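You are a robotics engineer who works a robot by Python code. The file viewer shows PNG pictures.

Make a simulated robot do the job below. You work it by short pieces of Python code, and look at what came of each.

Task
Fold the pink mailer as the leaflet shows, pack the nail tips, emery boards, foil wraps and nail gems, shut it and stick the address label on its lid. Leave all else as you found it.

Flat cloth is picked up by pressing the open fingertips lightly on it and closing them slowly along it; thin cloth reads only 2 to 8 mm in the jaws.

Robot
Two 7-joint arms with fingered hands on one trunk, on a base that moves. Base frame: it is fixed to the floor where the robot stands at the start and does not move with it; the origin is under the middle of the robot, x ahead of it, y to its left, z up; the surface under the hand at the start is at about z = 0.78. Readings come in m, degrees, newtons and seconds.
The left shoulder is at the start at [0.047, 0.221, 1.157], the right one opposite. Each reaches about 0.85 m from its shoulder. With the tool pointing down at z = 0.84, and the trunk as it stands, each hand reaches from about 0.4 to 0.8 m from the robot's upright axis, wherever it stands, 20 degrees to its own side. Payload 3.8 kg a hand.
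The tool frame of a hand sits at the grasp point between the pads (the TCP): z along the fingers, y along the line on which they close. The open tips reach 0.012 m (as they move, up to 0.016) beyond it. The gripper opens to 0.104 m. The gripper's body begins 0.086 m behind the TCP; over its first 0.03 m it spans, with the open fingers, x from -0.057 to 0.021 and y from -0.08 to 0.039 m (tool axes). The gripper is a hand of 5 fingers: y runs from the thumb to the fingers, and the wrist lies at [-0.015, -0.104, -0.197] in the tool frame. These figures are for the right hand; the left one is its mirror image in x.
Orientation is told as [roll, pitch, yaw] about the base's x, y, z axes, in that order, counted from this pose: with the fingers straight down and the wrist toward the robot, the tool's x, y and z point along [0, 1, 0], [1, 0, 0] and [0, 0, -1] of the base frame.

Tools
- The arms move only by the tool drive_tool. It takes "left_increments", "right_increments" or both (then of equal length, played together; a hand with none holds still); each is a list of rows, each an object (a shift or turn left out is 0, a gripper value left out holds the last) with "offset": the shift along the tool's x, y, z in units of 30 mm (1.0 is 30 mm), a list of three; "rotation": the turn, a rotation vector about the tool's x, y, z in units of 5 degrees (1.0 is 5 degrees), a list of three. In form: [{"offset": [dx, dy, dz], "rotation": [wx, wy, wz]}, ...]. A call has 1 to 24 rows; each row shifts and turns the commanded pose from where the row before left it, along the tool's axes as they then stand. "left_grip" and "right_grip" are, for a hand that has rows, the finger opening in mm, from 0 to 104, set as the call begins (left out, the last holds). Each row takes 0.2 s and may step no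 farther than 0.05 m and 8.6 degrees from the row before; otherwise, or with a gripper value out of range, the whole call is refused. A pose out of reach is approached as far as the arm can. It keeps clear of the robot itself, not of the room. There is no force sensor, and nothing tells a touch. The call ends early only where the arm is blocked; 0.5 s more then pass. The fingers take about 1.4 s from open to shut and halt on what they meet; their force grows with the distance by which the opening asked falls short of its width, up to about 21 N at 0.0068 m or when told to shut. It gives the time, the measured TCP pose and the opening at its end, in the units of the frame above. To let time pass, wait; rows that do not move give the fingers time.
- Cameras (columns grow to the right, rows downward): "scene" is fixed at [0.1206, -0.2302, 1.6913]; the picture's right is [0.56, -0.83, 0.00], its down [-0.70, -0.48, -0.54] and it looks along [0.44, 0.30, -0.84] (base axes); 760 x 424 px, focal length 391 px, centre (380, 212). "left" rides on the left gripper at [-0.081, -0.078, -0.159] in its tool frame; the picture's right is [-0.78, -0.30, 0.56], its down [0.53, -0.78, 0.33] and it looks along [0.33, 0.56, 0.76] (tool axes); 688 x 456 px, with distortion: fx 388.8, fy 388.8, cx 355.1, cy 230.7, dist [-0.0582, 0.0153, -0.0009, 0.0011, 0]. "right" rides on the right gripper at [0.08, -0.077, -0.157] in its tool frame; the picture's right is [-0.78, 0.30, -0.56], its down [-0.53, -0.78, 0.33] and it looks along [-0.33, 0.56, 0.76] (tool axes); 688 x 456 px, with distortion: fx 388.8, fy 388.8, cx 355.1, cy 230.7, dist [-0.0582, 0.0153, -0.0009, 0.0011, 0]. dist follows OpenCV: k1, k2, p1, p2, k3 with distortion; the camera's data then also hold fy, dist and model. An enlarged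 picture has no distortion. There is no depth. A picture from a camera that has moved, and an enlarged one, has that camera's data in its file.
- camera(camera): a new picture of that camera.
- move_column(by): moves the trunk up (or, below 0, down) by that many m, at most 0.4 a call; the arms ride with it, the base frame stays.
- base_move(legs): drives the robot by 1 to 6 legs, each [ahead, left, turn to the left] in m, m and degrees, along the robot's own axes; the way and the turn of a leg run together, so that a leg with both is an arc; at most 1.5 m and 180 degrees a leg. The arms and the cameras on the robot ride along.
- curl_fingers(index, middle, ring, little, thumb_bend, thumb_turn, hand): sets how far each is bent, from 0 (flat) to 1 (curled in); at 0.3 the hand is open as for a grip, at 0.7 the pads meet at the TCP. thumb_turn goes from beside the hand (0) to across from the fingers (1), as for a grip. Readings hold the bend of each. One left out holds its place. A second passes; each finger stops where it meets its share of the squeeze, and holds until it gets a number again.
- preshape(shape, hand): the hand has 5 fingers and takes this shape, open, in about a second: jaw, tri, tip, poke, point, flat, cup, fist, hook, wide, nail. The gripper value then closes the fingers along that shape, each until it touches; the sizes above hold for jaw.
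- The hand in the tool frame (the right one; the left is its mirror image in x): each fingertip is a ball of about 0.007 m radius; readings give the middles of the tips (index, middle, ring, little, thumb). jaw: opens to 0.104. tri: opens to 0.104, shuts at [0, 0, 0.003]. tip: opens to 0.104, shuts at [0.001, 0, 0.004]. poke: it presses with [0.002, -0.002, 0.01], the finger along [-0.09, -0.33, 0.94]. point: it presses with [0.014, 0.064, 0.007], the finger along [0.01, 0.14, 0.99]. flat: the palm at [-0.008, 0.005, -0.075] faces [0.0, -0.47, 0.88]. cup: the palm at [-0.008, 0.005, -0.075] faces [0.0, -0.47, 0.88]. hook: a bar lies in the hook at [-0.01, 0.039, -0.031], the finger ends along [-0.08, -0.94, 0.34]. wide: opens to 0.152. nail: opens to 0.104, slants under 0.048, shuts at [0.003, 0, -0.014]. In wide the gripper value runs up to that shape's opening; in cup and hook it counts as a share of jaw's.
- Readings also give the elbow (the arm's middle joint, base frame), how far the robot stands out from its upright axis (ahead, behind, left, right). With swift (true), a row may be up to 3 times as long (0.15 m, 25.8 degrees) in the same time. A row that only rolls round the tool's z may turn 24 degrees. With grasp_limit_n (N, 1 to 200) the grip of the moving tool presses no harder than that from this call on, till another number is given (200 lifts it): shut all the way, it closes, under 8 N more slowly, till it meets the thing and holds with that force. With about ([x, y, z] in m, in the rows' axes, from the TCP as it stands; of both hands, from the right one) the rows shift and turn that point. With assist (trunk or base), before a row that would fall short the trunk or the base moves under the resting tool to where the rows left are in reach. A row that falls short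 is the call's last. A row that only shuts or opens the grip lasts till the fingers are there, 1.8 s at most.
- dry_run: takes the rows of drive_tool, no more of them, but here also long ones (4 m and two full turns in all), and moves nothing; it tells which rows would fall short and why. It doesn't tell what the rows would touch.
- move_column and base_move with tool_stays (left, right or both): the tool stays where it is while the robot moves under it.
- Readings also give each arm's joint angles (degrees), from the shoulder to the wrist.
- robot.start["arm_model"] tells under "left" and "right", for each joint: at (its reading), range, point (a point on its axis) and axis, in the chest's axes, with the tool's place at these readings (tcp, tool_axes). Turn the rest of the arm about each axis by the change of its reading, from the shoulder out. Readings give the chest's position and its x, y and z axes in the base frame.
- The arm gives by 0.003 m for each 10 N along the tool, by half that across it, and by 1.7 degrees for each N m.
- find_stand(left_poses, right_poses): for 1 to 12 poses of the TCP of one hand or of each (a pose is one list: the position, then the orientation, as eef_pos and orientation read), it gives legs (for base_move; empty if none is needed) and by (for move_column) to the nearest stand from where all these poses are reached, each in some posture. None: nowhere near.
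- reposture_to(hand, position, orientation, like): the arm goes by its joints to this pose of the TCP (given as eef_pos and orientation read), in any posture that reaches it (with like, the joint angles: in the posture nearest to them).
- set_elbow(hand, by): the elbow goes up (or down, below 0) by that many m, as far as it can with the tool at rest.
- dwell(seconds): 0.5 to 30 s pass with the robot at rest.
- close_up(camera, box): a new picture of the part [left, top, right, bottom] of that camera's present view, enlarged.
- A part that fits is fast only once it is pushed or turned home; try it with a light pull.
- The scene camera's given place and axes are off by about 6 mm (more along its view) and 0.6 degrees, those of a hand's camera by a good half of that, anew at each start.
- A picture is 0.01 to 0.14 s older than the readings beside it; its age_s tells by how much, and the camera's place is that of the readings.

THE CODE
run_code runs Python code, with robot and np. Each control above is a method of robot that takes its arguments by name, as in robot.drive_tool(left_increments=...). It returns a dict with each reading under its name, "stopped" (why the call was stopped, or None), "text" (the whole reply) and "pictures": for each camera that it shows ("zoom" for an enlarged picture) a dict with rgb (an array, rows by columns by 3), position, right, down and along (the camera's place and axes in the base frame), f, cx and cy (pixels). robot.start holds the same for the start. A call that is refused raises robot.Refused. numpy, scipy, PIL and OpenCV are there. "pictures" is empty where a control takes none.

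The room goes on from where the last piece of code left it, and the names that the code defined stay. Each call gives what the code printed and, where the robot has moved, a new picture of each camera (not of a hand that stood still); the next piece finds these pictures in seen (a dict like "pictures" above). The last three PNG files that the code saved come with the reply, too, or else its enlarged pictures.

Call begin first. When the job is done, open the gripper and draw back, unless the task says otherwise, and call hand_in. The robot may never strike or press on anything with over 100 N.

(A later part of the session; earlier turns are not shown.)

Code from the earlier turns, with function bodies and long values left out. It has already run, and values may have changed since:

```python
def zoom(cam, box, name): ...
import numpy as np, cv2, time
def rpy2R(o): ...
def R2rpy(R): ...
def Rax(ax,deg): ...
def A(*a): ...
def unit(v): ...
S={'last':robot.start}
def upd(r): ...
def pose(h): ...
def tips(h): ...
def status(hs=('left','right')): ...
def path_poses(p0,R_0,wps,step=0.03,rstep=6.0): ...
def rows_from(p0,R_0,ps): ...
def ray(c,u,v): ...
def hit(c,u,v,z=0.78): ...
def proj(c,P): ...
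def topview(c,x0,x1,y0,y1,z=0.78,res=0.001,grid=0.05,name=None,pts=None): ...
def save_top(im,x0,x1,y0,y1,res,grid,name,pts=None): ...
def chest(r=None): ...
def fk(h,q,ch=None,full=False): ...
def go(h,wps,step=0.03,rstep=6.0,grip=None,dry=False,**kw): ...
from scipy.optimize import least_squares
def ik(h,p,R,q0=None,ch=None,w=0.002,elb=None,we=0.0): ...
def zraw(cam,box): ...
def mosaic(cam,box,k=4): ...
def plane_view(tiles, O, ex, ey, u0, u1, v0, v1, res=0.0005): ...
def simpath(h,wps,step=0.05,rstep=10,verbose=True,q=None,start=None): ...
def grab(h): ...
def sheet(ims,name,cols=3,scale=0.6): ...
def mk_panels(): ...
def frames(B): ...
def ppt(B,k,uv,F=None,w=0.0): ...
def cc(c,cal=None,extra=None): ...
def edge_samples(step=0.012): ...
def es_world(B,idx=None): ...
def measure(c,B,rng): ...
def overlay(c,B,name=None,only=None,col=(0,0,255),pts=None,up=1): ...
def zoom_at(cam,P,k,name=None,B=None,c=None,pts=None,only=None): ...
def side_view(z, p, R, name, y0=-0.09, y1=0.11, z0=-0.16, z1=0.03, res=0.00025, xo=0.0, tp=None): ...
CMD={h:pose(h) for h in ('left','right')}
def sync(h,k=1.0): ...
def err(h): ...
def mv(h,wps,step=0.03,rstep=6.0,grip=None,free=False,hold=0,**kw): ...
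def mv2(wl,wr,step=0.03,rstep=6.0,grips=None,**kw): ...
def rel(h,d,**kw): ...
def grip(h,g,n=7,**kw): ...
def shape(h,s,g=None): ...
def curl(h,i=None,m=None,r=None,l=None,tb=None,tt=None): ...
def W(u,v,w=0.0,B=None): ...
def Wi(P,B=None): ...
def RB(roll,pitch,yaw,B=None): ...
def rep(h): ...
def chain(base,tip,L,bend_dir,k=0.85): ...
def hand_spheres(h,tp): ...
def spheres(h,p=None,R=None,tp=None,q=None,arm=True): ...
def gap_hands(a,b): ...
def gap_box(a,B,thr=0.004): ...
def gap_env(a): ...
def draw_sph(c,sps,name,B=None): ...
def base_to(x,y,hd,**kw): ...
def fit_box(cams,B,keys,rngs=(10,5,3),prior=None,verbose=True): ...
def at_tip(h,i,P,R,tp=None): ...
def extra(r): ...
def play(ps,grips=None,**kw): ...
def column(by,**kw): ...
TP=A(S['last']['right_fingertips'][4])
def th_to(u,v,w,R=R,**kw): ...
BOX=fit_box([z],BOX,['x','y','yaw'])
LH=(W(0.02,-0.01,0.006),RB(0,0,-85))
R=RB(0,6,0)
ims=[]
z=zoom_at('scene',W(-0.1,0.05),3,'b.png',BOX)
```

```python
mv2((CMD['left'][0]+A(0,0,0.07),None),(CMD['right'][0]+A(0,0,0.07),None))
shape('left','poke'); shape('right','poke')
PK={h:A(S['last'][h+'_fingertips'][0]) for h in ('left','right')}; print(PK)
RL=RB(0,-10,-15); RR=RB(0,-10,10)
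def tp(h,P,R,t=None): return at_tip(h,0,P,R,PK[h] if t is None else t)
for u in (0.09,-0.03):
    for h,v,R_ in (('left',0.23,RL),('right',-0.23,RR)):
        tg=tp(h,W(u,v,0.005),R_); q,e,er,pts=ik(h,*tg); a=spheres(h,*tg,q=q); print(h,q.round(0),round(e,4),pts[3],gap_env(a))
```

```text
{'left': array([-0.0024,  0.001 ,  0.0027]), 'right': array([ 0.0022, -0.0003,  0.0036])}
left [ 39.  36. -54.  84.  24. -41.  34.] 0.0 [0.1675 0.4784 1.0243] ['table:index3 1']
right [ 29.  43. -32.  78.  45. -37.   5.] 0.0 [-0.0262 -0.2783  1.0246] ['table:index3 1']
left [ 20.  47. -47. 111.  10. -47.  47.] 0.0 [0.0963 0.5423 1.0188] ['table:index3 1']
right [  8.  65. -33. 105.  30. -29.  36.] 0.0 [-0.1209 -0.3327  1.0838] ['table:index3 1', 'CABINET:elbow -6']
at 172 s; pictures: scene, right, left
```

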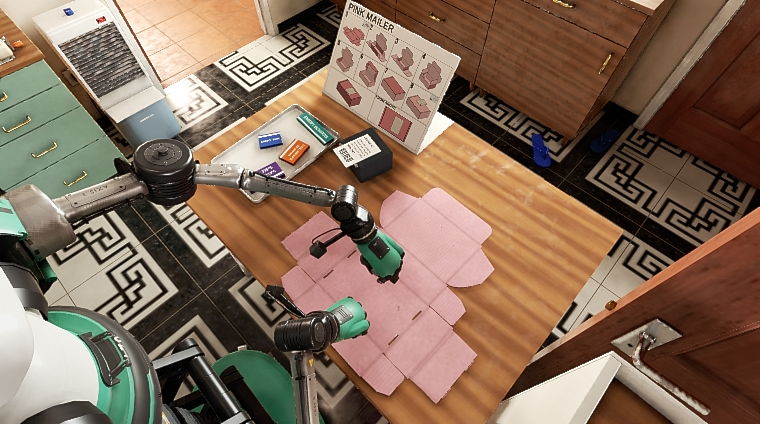

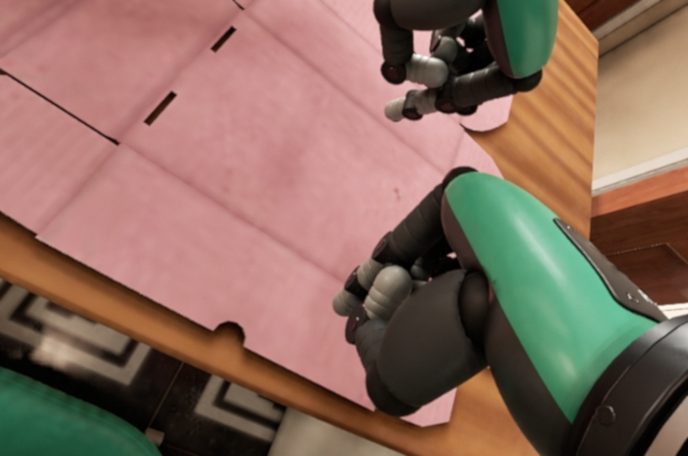

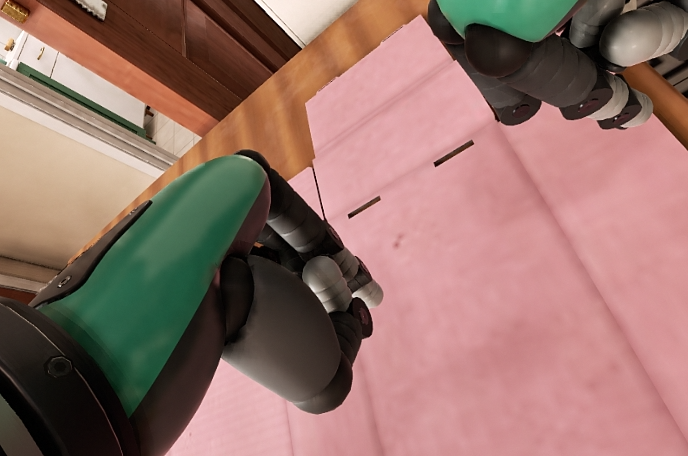

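```python
def elbow(h,by):
    r=upd(robot.set_elbow(hand=h,by=by)); print(r[h+'_elbow'],r[h+'_joint angles'],r['stopped'],extra(r)); sync(h,0.5)
mv('left',tp('left',W(0.03,0.2,0.10),RL),free=True)
base_to(-0.14,0.185,-11.0)
elbow('right',-0.04)
RR=RB(0,-10,5)
q=None;st=None
for u,w in ((0.09,0.04),(0.09,0.005),(-0.04,0.005)):
    tg=tp('right',W(u,-0.22,w),RR); _,_,q=simpath('right',tg,q=q,start=st); st=tg
q=None;st=None
for u,w in ((0.09,0.04),(0.09,0.005),(-0.04,0.005)):
    tg=tp('left',W(u,0.22,w),RL); _,_,q=simpath('left',tg,q=q,start=st); st=tg
```

```text
[-0.1346, 0.1822, -11.2] None
[-0.1374, -0.1467, 0.9461] [6.5, 23.0, -28.1, 128.2, 5.1, -92.2, 35.4] None []
right worst 0.0 ymin -0.266 q [ 35.  28. -16.  67.  36. -46.  -5.] elb [-0.0229 -0.1975  1.0089] wrist [ 0.2991 -0.2663  1.0033]
right worst 0.0 ymin -0.266 q [ 35.  26. -16.  61.  37. -41.  -8.] elb [-0.0189 -0.1894  1.0054] wrist [ 0.2991 -0.2663  0.9683]
right worst 0.0 ymin -0.258 q [  4.  36.  -5.  97.  33. -45.   4.] elb [-0.156  -0.2077  0.9793] wrist [ 0.1714 -0.2424  0.9683]
left worst 0.0 ymin 0.245 q [ 74.  32. -97.  72.  37. -32.  57.] elb [0.2015 0.476  1.1267] wrist [0.4009 0.2455 1.0021]
left worst 0.0 ymin 0.245 q [ 71.  29. -97.  67.  34. -29.  59.] elb [0.1983 0.463  1.1088] wrist [0.4009 0.2455 0.9671]
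left worst 0.0 ymin 0.253 q [ 62.  47. -94. 101.  12. -44.  75.] elb [0.1555 0.5474 1.0985] wrist [0.2731 0.2693 0.9671]
at 178 s; pictures: scene, right, left
```

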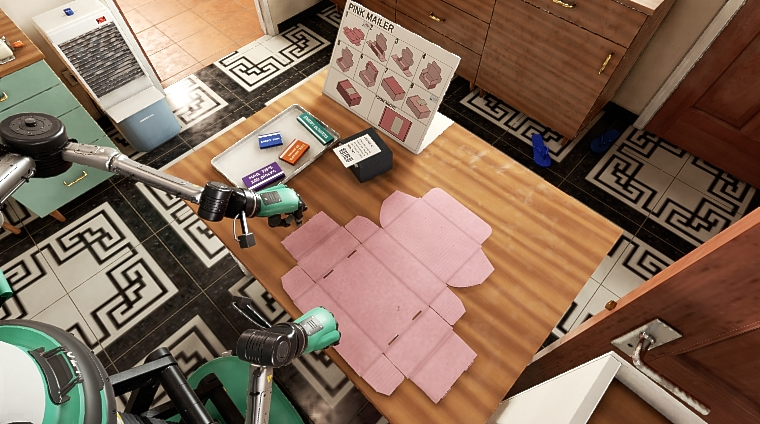

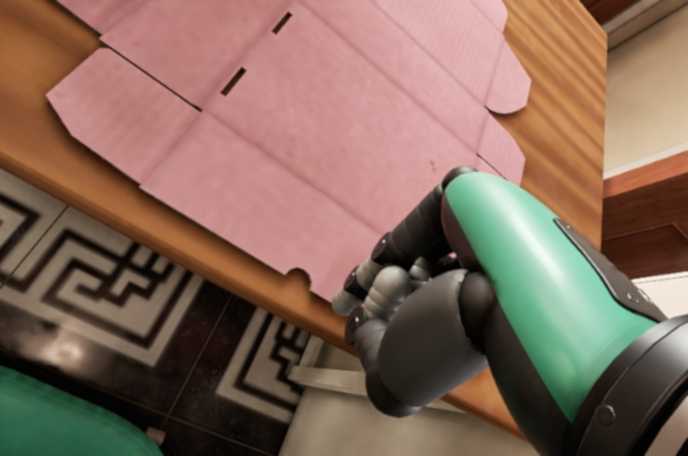

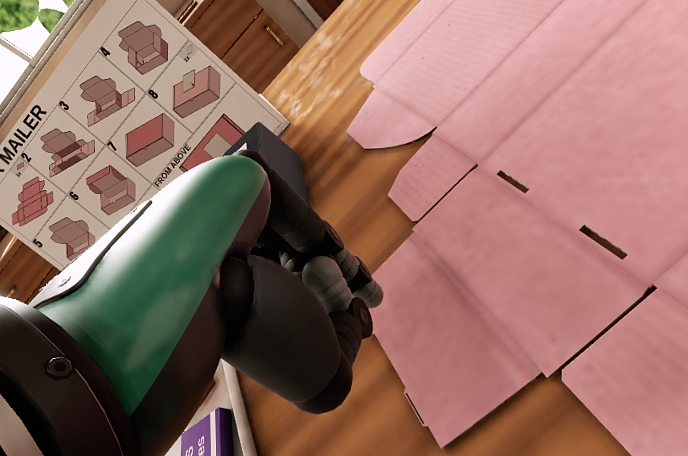

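```python
def both_tips(u,dv,w,**kw):
    r=mv2(tp('left',W(u,0.22+dv,w),RL),tp('right',W(u,-0.22+dv,w),RR),**kw)
    print([ (Wi(tips(h)[0]).round(4),err(h)[0].round(1)) for h in ('left','right')], r['right_elbow'])
both_tips(0.092,0,0.05); sync('left',.5); sync('right',.5)
both_tips(0.092,0,0.012); sync('left',.5); sync('right',.5)
both_tips(0.092,0,0.0045,step=0.005)
both_tips(0.05,0.012,0.0045,step=0.006)
z=zoom_at('scene',W(0.03,0),1.7,'a.png',BOX)
```

```text
[(array([0.0917, 0.222 , 0.0523]), array([0.1, 2. , 2.3])), (array([ 0.0924, -0.2186,  0.051 ]), array([-0.7,  0.8,  0.6]))] [-0.0241, -0.1998, 1.0131]
[(array([0.0928, 0.2204, 0.0137]), array([0.9, 0.2, 1.7])), (array([ 0.0943, -0.2198,  0.0114]), array([ 1. , -0.7, -1. ]))] [-0.015, -0.1903, 1.0092]
[(array([0.0917, 0.2205, 0.0048]), array([-0.2,  0.5,  0.3])), (array([ 0.0932, -0.2198,  0.0058]), array([-0.1, -0.5,  0.9]))] [-0.0147, -0.1919, 1.0083]
[(array([0.0502, 0.2324, 0.0041]), array([ 0.3,  0.3, -0.4])), (array([ 0.0492, -0.2075,  0.0062]), array([-1.2,  0.9,  1.7]))] [-0.0611, -0.1954, 0.9908]
at 184 s; pictures: scene, right, left, a.png
```

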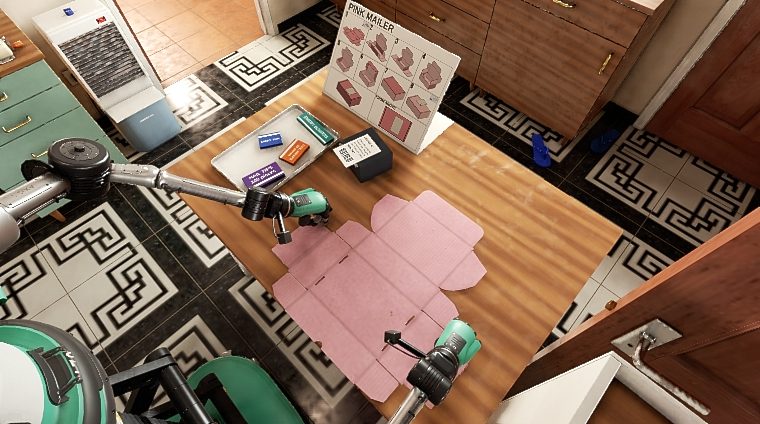

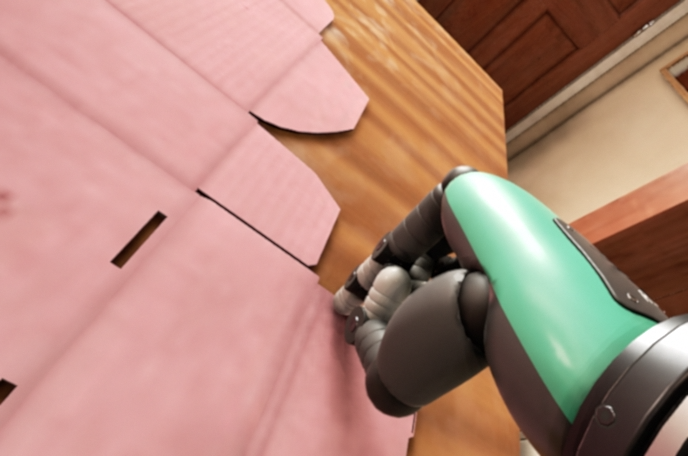

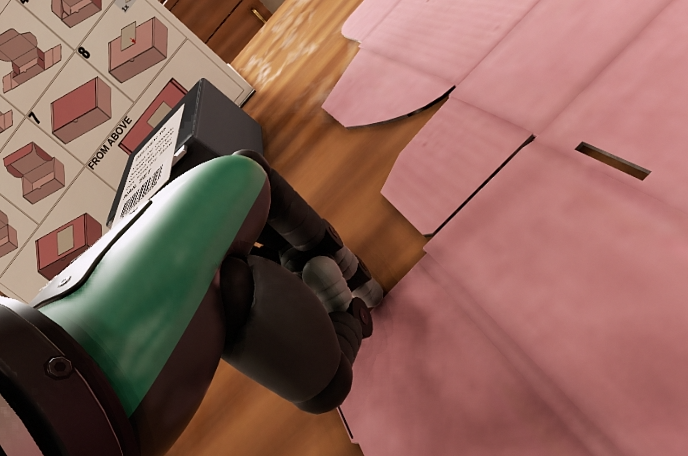

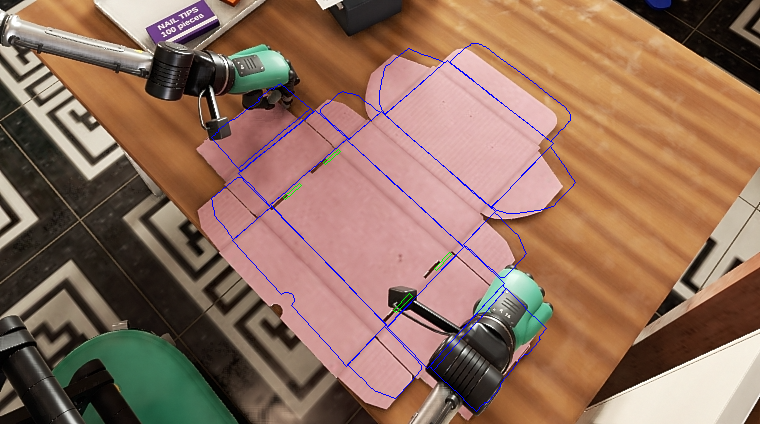

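```python
both_tips(-0.042,0.062,0.0045,step=0.006)
both_tips(-0.036,0.062,0.006,step=0.006)
both_tips(-0.036,0.062,0.09)
p=W(-0.12,0.055); BOX['x'],BOX['y']=p[:2]
z=zoom_at('scene',W(0.07,0),1.7); BOX=fit_box([z],BOX,['x','y','yaw'],rngs=(14,8,4)); overlay(z,BOX,'a.png')
k=cc(z); 
im=plane_view([k],W(0,0,-0.0025),Rax('z',BOX['yaw'])[:,0],Rax('z',BOX['yaw'])[:,1],-0.17,0.38,-0.35,0.4,0.0008)
save_top(im,-0.17,0.38,-0.35,0.4,0.0008,0.05,'b.png')
```

```text
[(array([-0.0428,  0.2833,  0.0029]), array([-0.2,  0.8, -1. ])), (array([-0.0435, -0.1577,  0.0072]), array([ 0.3, -0.1,  1.5]))] [-0.1499, -0.1845, 0.9633]
[(array([-0.0398,  0.2839,  0.0032]), array([-0.8,  1.4, -2. ])), (array([-0.0358, -0.1565,  0.0071]), array([0.1, 0.5, 0. ]))] [-0.1417, -0.1863, 0.9631]
[(array([-0.0368,  0.2828,  0.0881]), array([-0.8,  1. , -1.2])), (array([-0.0348, -0.1578,  0.0912]), array([0.6, 0.7, 0.7]))] [-0.1334, -0.2035, 0.9776]
{'x': 0.2975, 'y': 0.0311, 'yaw': -6.2582} n 105 med 0.14
at 190 s; pictures: scene, right, left, a.png, b.png
```

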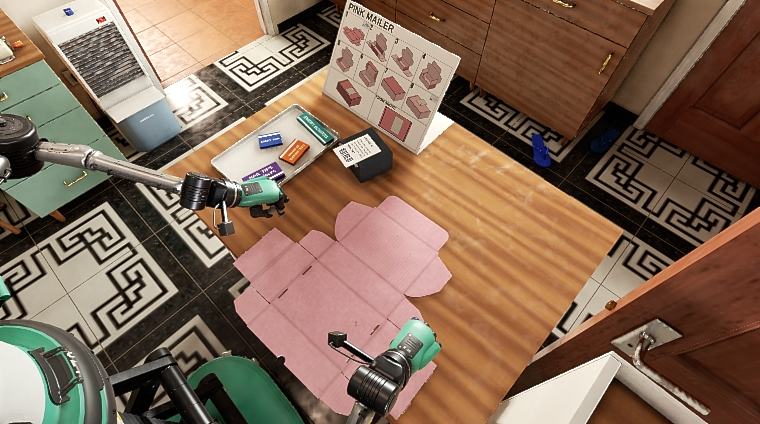

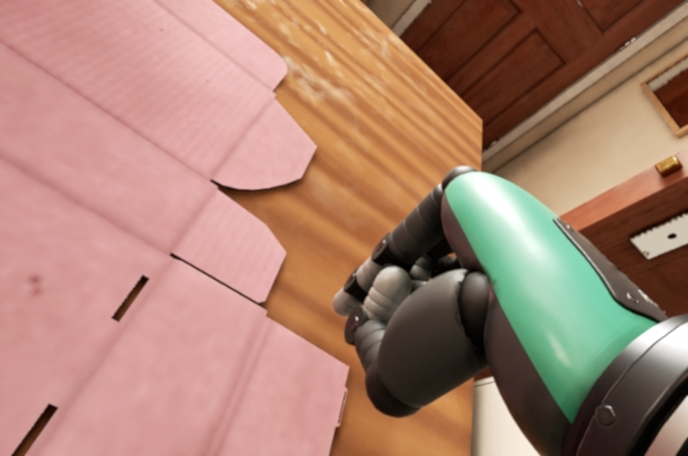

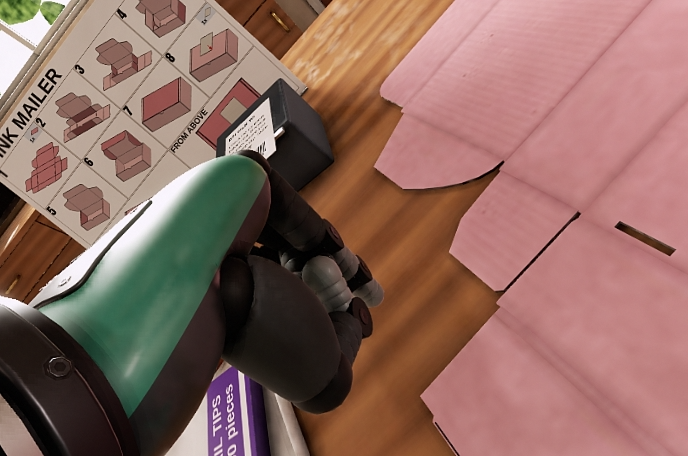

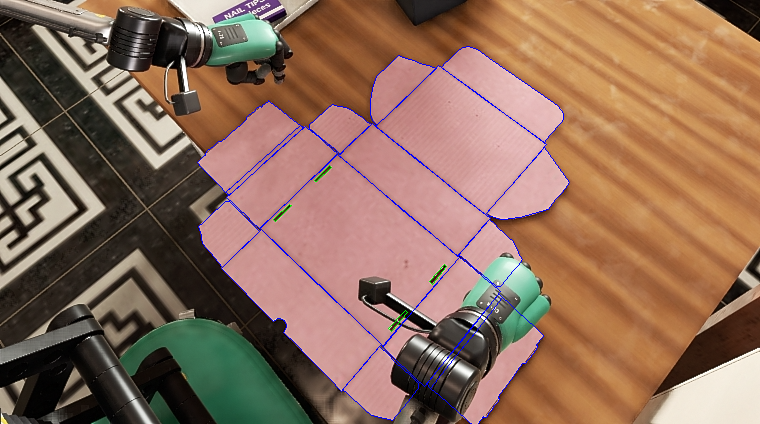

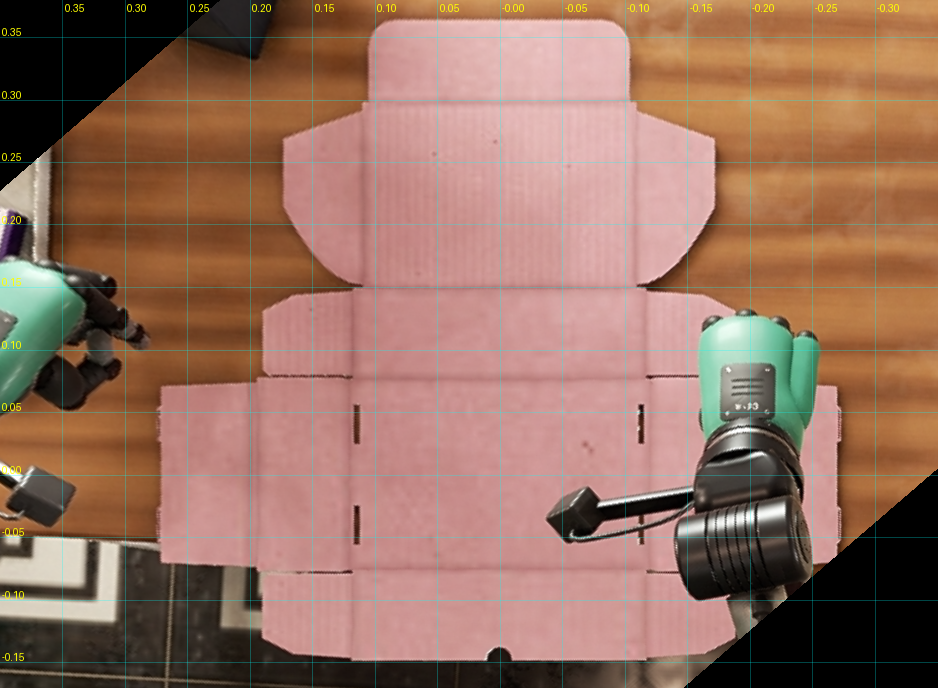

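```python
shape('left','jaw',60)
shape('right','nail',45); r=curl('right',0.1,0.1,0.1,0.1); r=upd(robot.dwell(seconds=0.8)); print(r['right_fingertips'],r['right_bend'])
TP=A(r['right_fingertips'][4])
def Bw(**k): B=dict(BOX); B.update(k); return B
LH=(W(0.035,0.06,0.007),RB(0,0,-75))
def front_pose(th,v=-0.06,r=0.060,off=0.010):
    B=Bw(front=th); P=ppt(B,'front',[(-0.076-r,v)],w=-off)[0]
    return at_tip('right',4,P,RB(0,np.interp(th,[0,60,140],[-22,-15,0]),8),TP)
ql=ik('left',*LH); print(ql[:3]); SL=spheres('left',*LH,q=ql[0])
q=None
for th in (-10,0,30,60,90,110,130,140):
    tg=front_pose(th); q,e,er,pts=ik('right',*tg,q); a=spheres('right',*tg,q=q)
    print(th,q.round(0),round(e,4),pts[3],gap_hands(a,SL),gap_env(a),gap_box(a,Bw(front=max(th,0))),gap_box(SL,Bw(front=max(th,0))))
```

```text
[[0.0084, 0.0695, -0.0063], [-0.01, 0.0476, -0.006], [-0.0278, 0.0377, -0.0128], [-0.0416, 0.0281, -0.0249], [0.0003, -0.0318, -0.0141]] [0.25, 0.41, 0.51, 0.6, 0.4, 1.0]
(array([ 62.4193,  29.6941, -84.956 ,  81.7358,  78.6052, -40.6412, -23.9548]), np.float64(1.878955928322325e-05), np.float64(0.01150315918259267))
-10 [-30.  12. -13. 121.  -5. -26.   9.] 0.0 [-0.2994 -0.0645  0.9675] (0.081, 'index2', 'index2') ['table:middle3 -2'] ['base:middle3(in) -5', 'front:thumb2(out) 2'] ['base:index3(in) -5', 'back:ring3(in) 1']
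0 [-31.  12. -13. 123.  -5. -27.   9.] 0.0 [-0.3033 -0.0653  0.9699] (0.082, 'index2', 'index1') [] ['front:thumb3(out) -1'] ['base:index3(in) -5', 'back:ring3(in) 1']
30 [-29.  13. -13. 129.  -3. -38.   9.] 0.0 [-0.2949 -0.0716  0.9657] (0.077, 'index3', 'index1') [] ['front:thumb3(out) 0'] ['base:index3(in) -5', 'back:ring3(in) 1']
60 [-23.  13. -13. 131.  -1. -50.   8.] 0.0 [-0.265  -0.076   0.9517] (0.064, 'index3', 'index1') [] ['front:thumb3(out) -0'] ['base:index3(in) -5', 'back:ring3(in) 1']
90 [-12.  11. -14. 127.   2. -62.   6.] 0.0 [-0.2134 -0.0774  0.9357] (0.045, 'index3', 'index1') [] ['front:thumb3(out) 0'] ['base:index3(in) -5', 'back:ring3(in) 1']
110 [ -5.  10. -15. 122.   3. -68.   6.] 0.0 [-0.1784 -0.077   0.9304] (0.036, 'index3', 'index1') [] ['front:thumb3(out) -0'] ['base:index3(in) -5', 'back:ring3(in) 1']
130 [  1.   9. -15. 116.   4. -72.   5.] 0.0 [-0.1476 -0.0761  0.9291] (0.029, 'index3', 'middle1') [] ['front:thumb3(out) -0'] ['base:index3(in) -5', 'back:ring3(in) 1']
140 [  3.   8. -15. 113.   5. -73.   5.] 0.0 [-0.1343 -0.0755  0.9295] (0.029, 'index3', 'middle1') [] ['front:thumb3(out) 0'] ['base:index3(in) -5', 'back:ring3(in) 1']
at 200 s; pictures: scene, right, left
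```

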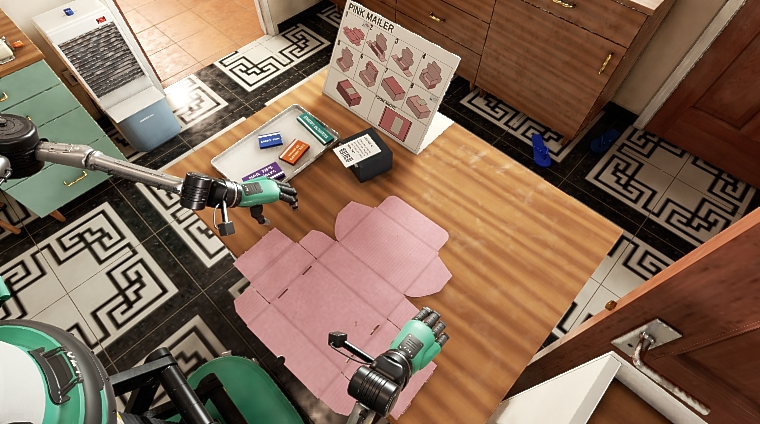

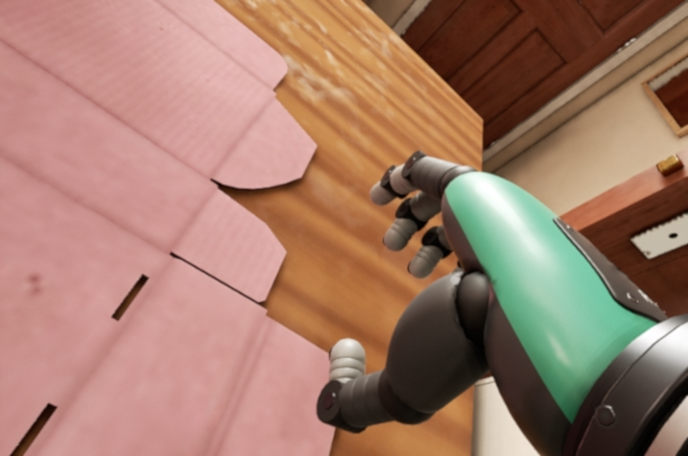

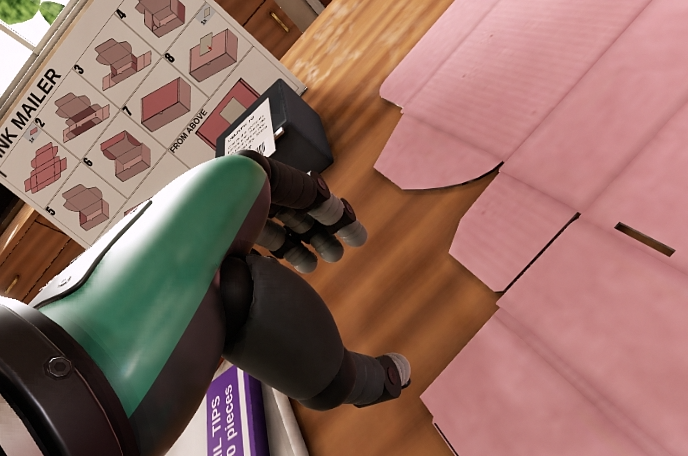

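```python
def settle(h,n=8):
    for i in range(n):
        b=A(S['last'][h+'_bend']); r=upd(robot.dwell(seconds=0.6))
        if np.abs(A(r[h+'_bend'])-b).max()<0.012: break
    return r
def curl(h,i=None,m=None,r=None,l=None,tb=None,tt=None):
    a={k:v for k,v in dict(index=i,middle=m,ring=r,little=l,thumb_bend=tb,thumb_turn=tt).items() if v is not None}
    upd(robot.curl_fingers(hand=h,**a)); return settle(h)
def shape(h,s,g=None):
    r=upd(robot.preshape(shape=s,hand=h))
    if g is not None: grip(h,g,5)
    return settle(h)
r=settle('right'); print(r['right_bend'],r['right_fingertips'])
base_to(-0.19,0.18,-9)
LH=(W(0.03,0.06,0.008),RB(0,0,-75)); print(ik('left',*LH)[:3])
mv('left',(LH[0]+A(0,0,0.07),LH[1]),free=True);mv('left',(LH[0]+A(0,0,0.02),LH[1]),free=True); mv('left',LH,step=0.01); rep('left')
p0,R_=front_pose(-8)
pre=(p0+Rax('z',BOX['yaw'])@A(-0.03,0,0),R_)
for t in (pre,(p0,R_)): print(gap_box(spheres('right',*t),BOX))
```

```text
[0.11, 0.1, 0.09, 0.11, 0.39, 1.0] [[0.0095, 0.0844, -0.0139], [-0.011, 0.0923, -0.0081], [-0.0299, 0.0865, -0.013], [-0.0485, 0.0702, -0.03], [0.0003, -0.0318, -0.0141]]
[-0.1945, 0.1824, -9.0] None
(array([ 59.5523,  20.2783, -74.0098,  65.1147,  82.5712, -48.0946, -39.6608]), np.float64(2.5499445610138945e-05), np.float64(0.012254260911588915))
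left err mm [ 0.8 -0.3  3.2] deg [-0.4 -0.4 -0.1] bend [0.48, 0.47, 0.47, 0.47, 0.47, 0.99] J [72.9, 21.6, -96.6, 65.9, 101.5, -36.8, -40.0] elb [0.1447, 0.4329, 1.1143]
[]
['front:thumb2(out) 2']
at 211 s; pictures: scene, right, left
```

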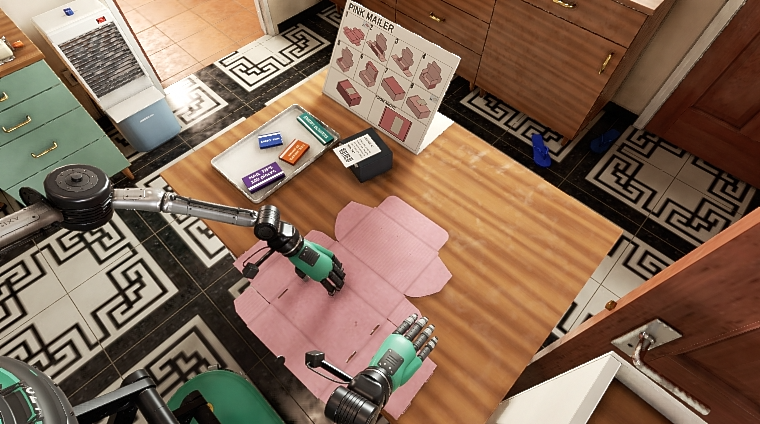

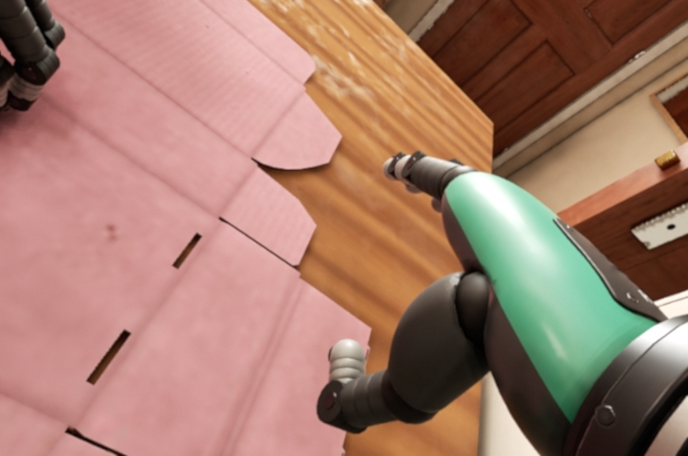

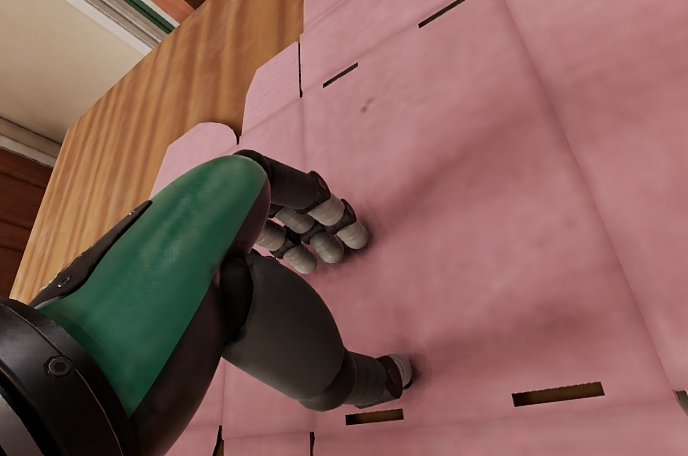

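```python
mv('right',(pre[0]+A(0,0,0.07),R_),free=True); mv('right',pre,free=True); mv('right',(p0,R_),step=0.01); rep('right')
for ths in ((0,10,20),(30,40,50,60)):
    mv('right',[front_pose(t) for t in ths],step=0.006); rep('right')
z=zoom_at('scene',W(-0.03,0.03),2.4,'a.png',Bw(front=60))
```

```text
right err mm [-1.3 -0.5  0.5] deg [0.2 0.2 0.1] bend [0.11, 0.1, 0.09, 0.11, 0.38, 1.0] J [-19.5, 17.1, -17.0, 115.8, -10.8, -31.1, 22.4] elb [-0.293, -0.1051, 0.9501]
right err mm [-0.3 -0.2 -0.6] deg [-0.1 -0.2  0. ] bend [0.1, 0.1, 0.09, 0.11, 0.39, 1.0] J [-18.9, 18.8, -17.1, 121.3, -8.1, -38.6, 21.3] elb [-0.296, -0.1124, 0.9496]
right err mm [-0.5 -2.  -0.9] deg [ 0.2 -0.2  0.2] bend [0.1, 0.1, 0.09, 0.11, 0.38, 1.0] J [-10.6, 20.2, -17.7, 123.5, -0.5, -52.1, 18.6] elb [-0.2576, -0.129, 0.9434]
at 219 s; pictures: scene, right, left, a.png
```

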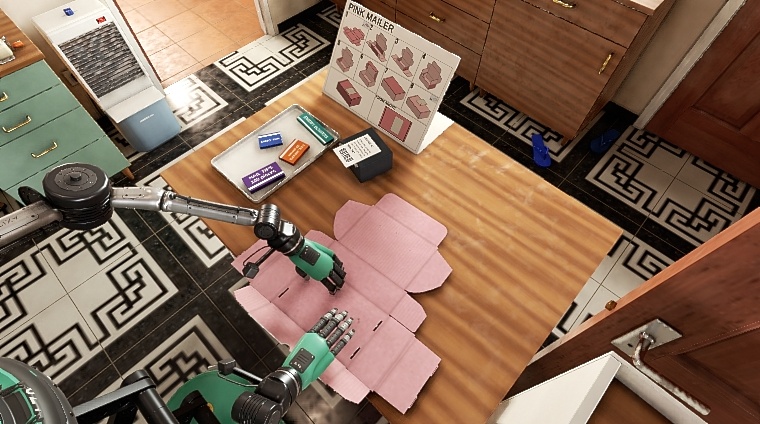

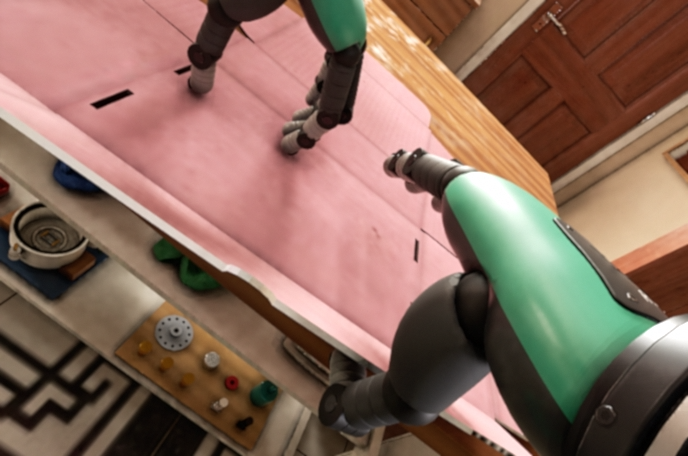

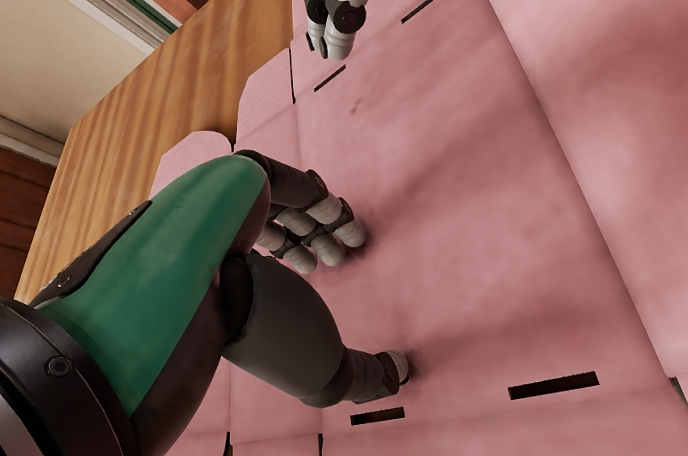

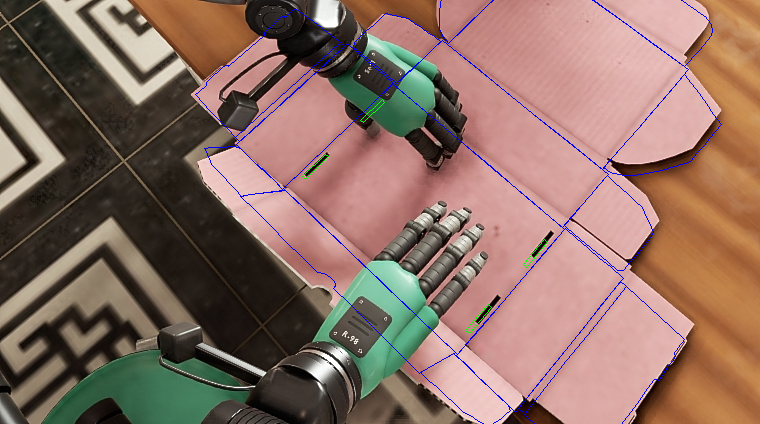

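```python
mv('right',[front_pose(t) for t in (45,30,15,0,-8)],step=0.01); mv('right',pre); 
upd(robot.dwell(seconds=1.0))
z=zoom_at('scene',W(-0.03,0.03),2.0)
B=fit_box([z],BOX,['x','y','yaw'],rngs=(8,4))
overlay(z,Bw(front=20),'a.png')
def pick(c,B,keys,obs,verbose=True):
    """obs: list of (cam or None, panel,(u,v),(px,py))"""
    B=dict(B)
    def res(x):
        B2=dict(B); B2.update(zip(keys,x)); F=frames(B2)
        return np.concatenate([proj(cc(o[3] if len(o)>3 else c),ppt(B2,o[0],[o[1]],F))[0]-A(o[2]) for o in obs]+[(x-x0)*1e-3])
    x0=A([B[k] for k in keys]); s=least_squares(res,x0,x_scale='jac'); B.update(zip(keys,map(float,s.x)))
    if verbose: print({k:round(B[k],4) for k in keys},'res',s.fun[:-len(keys)].round(1))
    return B
```

```text
{'x': 0.3003, 'y': 0.0306, 'yaw': -5.4858} n 87 med 0.45
at 223 s; pictures: scene, right, left, a.png
```

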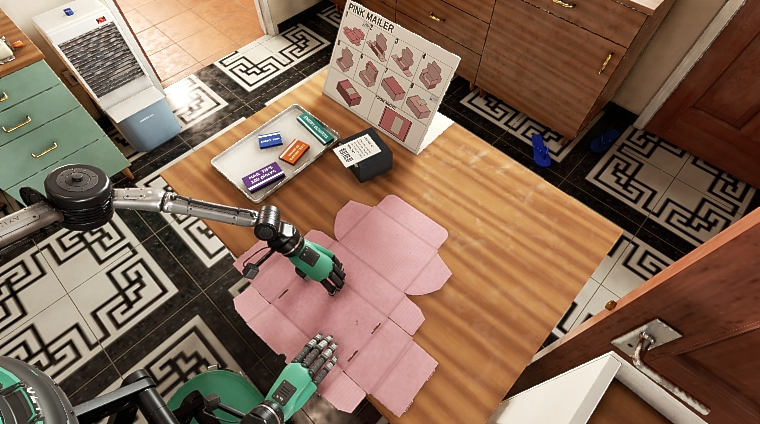

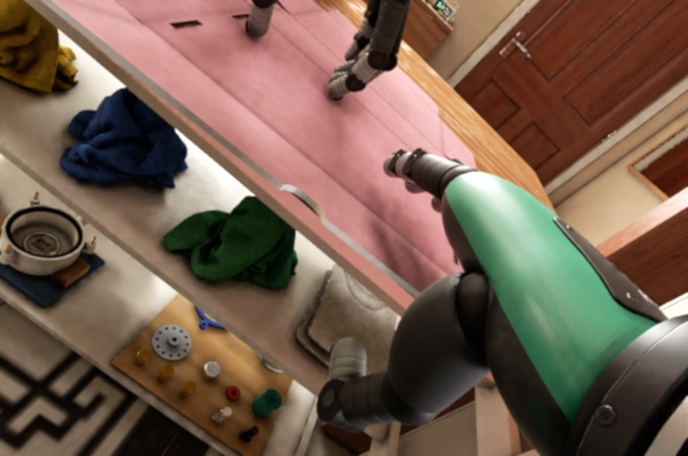

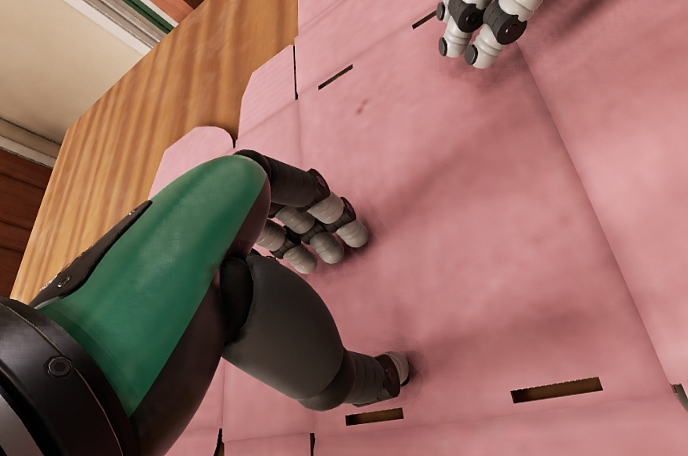

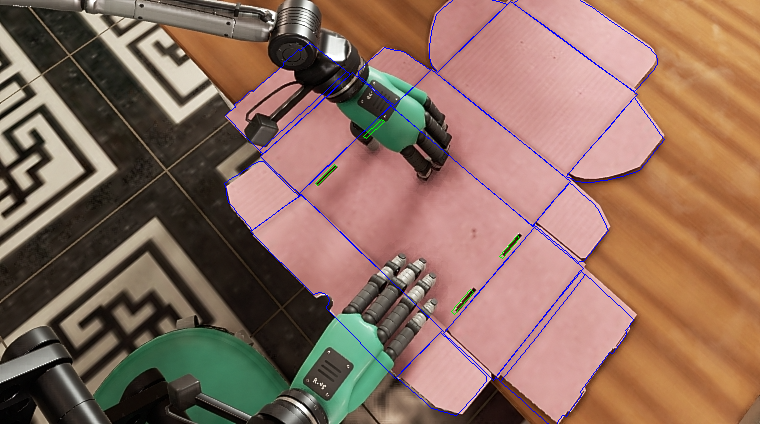

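```python
BOX=fit_box([z],Bw(front=22),['x','y','yaw','front'],rngs=(5,3))
TM=A(S['last']['right_fingertips'][1])
def front_pose2(th,v=-0.03,r=0.056,off=0.0095):
    P=ppt(Bw(front=th),'front',[(-0.076-r,v)],w=-off)[0]
    return at_tip('right',1,P,RB(0,np.interp(th,[20,60,120],[-45,-35,-20]),5),TM)
LH=(W(-0.008,-0.005,0.007),RB(0,0,-88))
ql=ik('left',*LH); print(ql[:3]); SL=spheres('left',*LH,q=ql[0])
q=None
for th in (10,22,40,60,90,110,125):
    tg=front_pose2(th); q,e,er,pts=ik('right',*tg,q); a=spheres('right',*tg,q=q)
    print(th,q.round(0),round(e,4),pts[3],gap_hands(a,SL),gap_env(a),gap_box(a,Bw(front=max(th,22))),gap_box(SL,Bw(front=max(th,22))))
p,R_=CMD['right']
pre2=front_pose2(10); pre2=(pre2[0]+Rax('z',BOX['yaw'])@A(-0.03,0,0),pre2[1])
mid=(p+A(-0.06,0,0.06),R_); mid2=(pre2[0]+A(-0.01,0,0.06),pre2[1])
r=robot.dry_run(right_increments=rows_from(p,R_,path_poses(p,R_,[mid,mid2,pre2,front_pose2(22),front_pose2(110)],0.045,8))[:24]); print(r['text'])
```

```text
{'x': 0.2997, 'y': 0.0303, 'yaw': -5.3785, 'front': 15.4686} n 91 med 0.17
(array([ 71.1752,  11.99  , -95.4397,  60.2492, 103.6994, -41.6951, -49.1588]), np.float64(3.4349145577545155e-06), np.float64(0.0014074002937925732))
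10 [-38.  -5.  -7.  97. -13.  26.   3.] 0.0 [-0.3655  0.0137  0.9846] (0.106, 'middle3', 'index3') [] [] ['base:middle3(in) -5']
22 [-39.  -5.  -7. 101. -13.  23.   3.] 0.0 [-0.3717  0.0135  0.989 ] (0.105, 'middle3', 'index3') [] ['front:middle2(out) -4'] ['base:middle3(in) -5']
40 [-42.  -4.  -9. 110. -14.  12.   3.] 0.0 [-0.3839  0.0109  0.9979] (0.1, 'middle3', 'index2') [] ['front:middle3(out) -1'] ['base:middle3(in) -5']
60 [-43.  -2. -11. 118. -13.   0.   4.] 0.0 [-0.3873  0.0058  0.9996] (0.088, 'middle3', 'index1') [] ['front:middle3(out) 0'] ['base:middle3(in) -5']
90 [-38.  -1. -12. 125. -12. -18.   3.] 0.0 [-0.372  -0.0013  0.9862] (0.06, 'middle3', 'index1') [] ['front:middle3(out) 0'] ['base:middle3(in) -5']
110 [-33.  -1. -13. 126. -10. -30.   2.] 0.0 [-0.3505 -0.0031  0.9716] (0.041, 'middle3', 'index1') [] ['front:middle3(out) -0'] ['base:middle3(in) -5']
125 [-30.  -2. -13. 125. -10. -35.   1.] 0.0 [-0.333  -0.0035  0.9618] (0.029, 'middle3', 'index1') [] ['front:middle3(out) 0'] ['base:middle3(in) -5', 'front:thumb1(in) 1']
right hand would fall short: row 5, 6, 7 (row 5: the arm would meet the robot's body; short by 0.006 m and 2.0 degrees; another posture of the arm reaches the last pose; with assist the robot looks for a place from which the rows are in reach)
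right fingertips at the last pose, as now bent (base frame): [[0.224, 0.027, 0.842], [0.231, 0.006, 0.839], [0.225, -0.013, 0.842], [0.202, -0.032, 0.851], [0.116, 0.019, 0.799]]
at 223 s; pictures: scene
```

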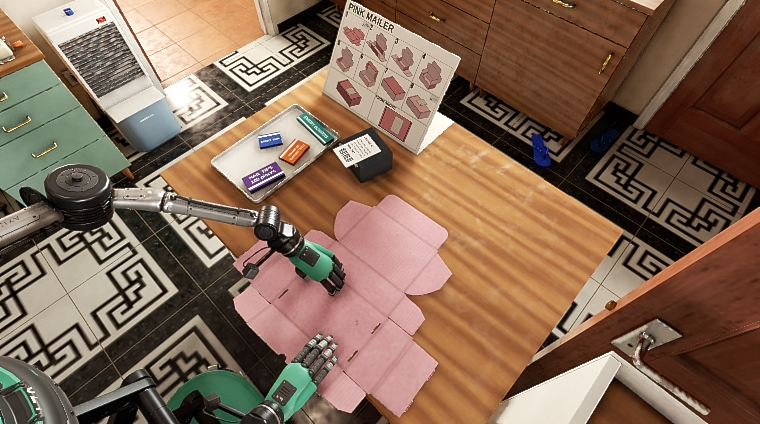

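```python
def front_pose2(th,v=-0.04,r=0.056,off=0.0095):
    P=ppt(Bw(front=th),'front',[(-0.076-r,v)],w=-off)[0]
    return at_tip('right',1,P,RB(0,np.interp(th,[15,60,120],[-45,-35,-20]),28),TM)
q=None
for th in (0,15,40,60,90,110,125):
    tg=front_pose2(th); q,e,er,pts=ik('right',*tg,q); a=spheres('right',*tg,q=q)
    print(th,q.round(0),round(e,4),pts[3],gap_hands(a,SL),gap_env(a),gap_box(a,Bw(front=max(th,15))))
p,R_=CMD['right']
pre2=front_pose2(0); pre2=(pre2[0]+Rax('z',BOX['yaw'])@A(-0.03,0,0),pre2[1])
mid=(p+A(-0.03,0,0.05),R_); mid2=(pre2[0]+A(0.0,0,0.07),pre2[1])
for t in (mid,mid2,pre2): print(gap_box(spheres('right',*t),BOX))
def dry(h,wps,step=0.045,rstep=8):
    if isinstance(wps,tuple): wps=[wps]
    rows=rows_from(*CMD[h],path_poses(*CMD[h],wps,step,rstep))
    if len(rows)>24: rows=rows_from(*CMD[h],path_poses(*CMD[h],wps,0.3,45))
    r=robot.dry_run(**{h+'_increments':rows[:24]}); t=r['text'].split('\n')[0]; print(h,len(rows),t); return t.startswith('every')
dry('right',[mid,mid2,pre2,front_pose2(15),front_pose2(60),front_pose2(110)])
```

```text
0 [-28.  26. -15.  93. -12.  29.  22.] 0.0 [-0.3363 -0.1403  0.9801] (0.105, 'ring3', 'index3') [] []
15 [-30.  27. -15.  97. -12.  27.  23.] 0.0 [-0.3432 -0.1451  0.9862] (0.104, 'ring3', 'index2') [] ['front:middle2(out) -8']
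40 [-33.  33. -14. 109. -11.  15.  26.] 0.0 [-0.3511 -0.1726  1.0057] (0.096, 'ring3', 'index2') [] ['front:middle2(out) -2']
60 [-33.  39. -15. 115.  -9.   4.  29.] 0.0 [-0.3427 -0.1986  1.0176] (0.083, 'ring3', 'index1') [] ['front:ring3(out) -2']
90 [-25.  49. -20. 122.  -1. -11.  32.] 0.0 [-0.3066 -0.2406  1.0329] (0.056, 'ring3', 'index1') [] ['front:ring3(out) -2']
110 [-16.  54. -25. 123.   6. -19.  31.] 0.0 [-0.2746 -0.2608  1.0401] (0.036, 'ring3', 'index1') [] ['front:ring3(out) -2']
125 [-10.  55. -29. 122.  11. -23.  30.] 0.0 [-0.255  -0.2665  1.0401] (0.022, 'ring3', 'index1') [] ['front:ring3(out) -1']
[]
[]
[]
right 13 every row is in reach
at 223 s; pictures: scene
```

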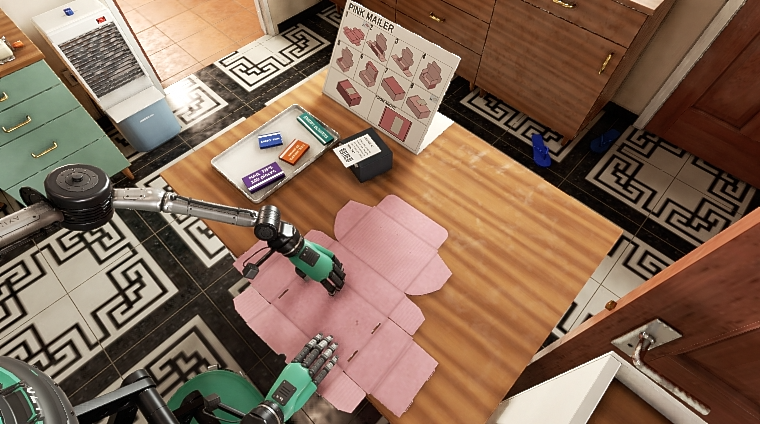

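```python
mv('right',[mid,mid2,pre2],free=True)
rel('left',(0,0,0.025)); mv('left',(LH[0]+A(0,0,0.02),LH[1]),free=True); mv('left',LH,step=0.01); rep('left')
mv('right',[front_pose2(t) for t in (0,15,30,45,60,75,90)],step=0.008); rep('right')
z=zoom_at('scene',W(-0.03,0.03),2.4,'a.png',Bw(front=90))
mv('right',[front_pose2(t) for t in (75,60,45,35)],step=0.012); upd(robot.dwell(seconds=1.0))
z=zoom_at('scene',W(-0.03,0.03),2.4)
B=fit_box([z],Bw(front=60),['x','y','yaw','front'],rngs=(14,8,4)); overlay(z,B,'b.png');
```

```text
left err mm [ 0.1 -0.8  4.8] deg [-0.3 -0.4 -0. ] bend [0.47, 0.47, 0.47, 0.47, 0.47, 0.99] J [72.3, 12.4, -96.6, 61.5, 104.3, -41.0, -48.4] elb [0.1429, 0.3836, 1.1071]
right err mm [-1.5  0.9  2.3] deg [ 0.2 -0.2 -0.1] bend [0.1, 0.1, 0.11, 0.11, 0.4, 1.0] J [-26.0, 49.5, -19.5, 122.6, -4.1, -10.8, 34.5] elb [-0.3066, -0.2442, 1.0334]
{'x': 0.3079, 'y': 0.0283, 'yaw': -2.488, 'front': 48.4793} n 85 med 0.22
at 235 s; pictures: scene, right, left, a.png, b.png
```

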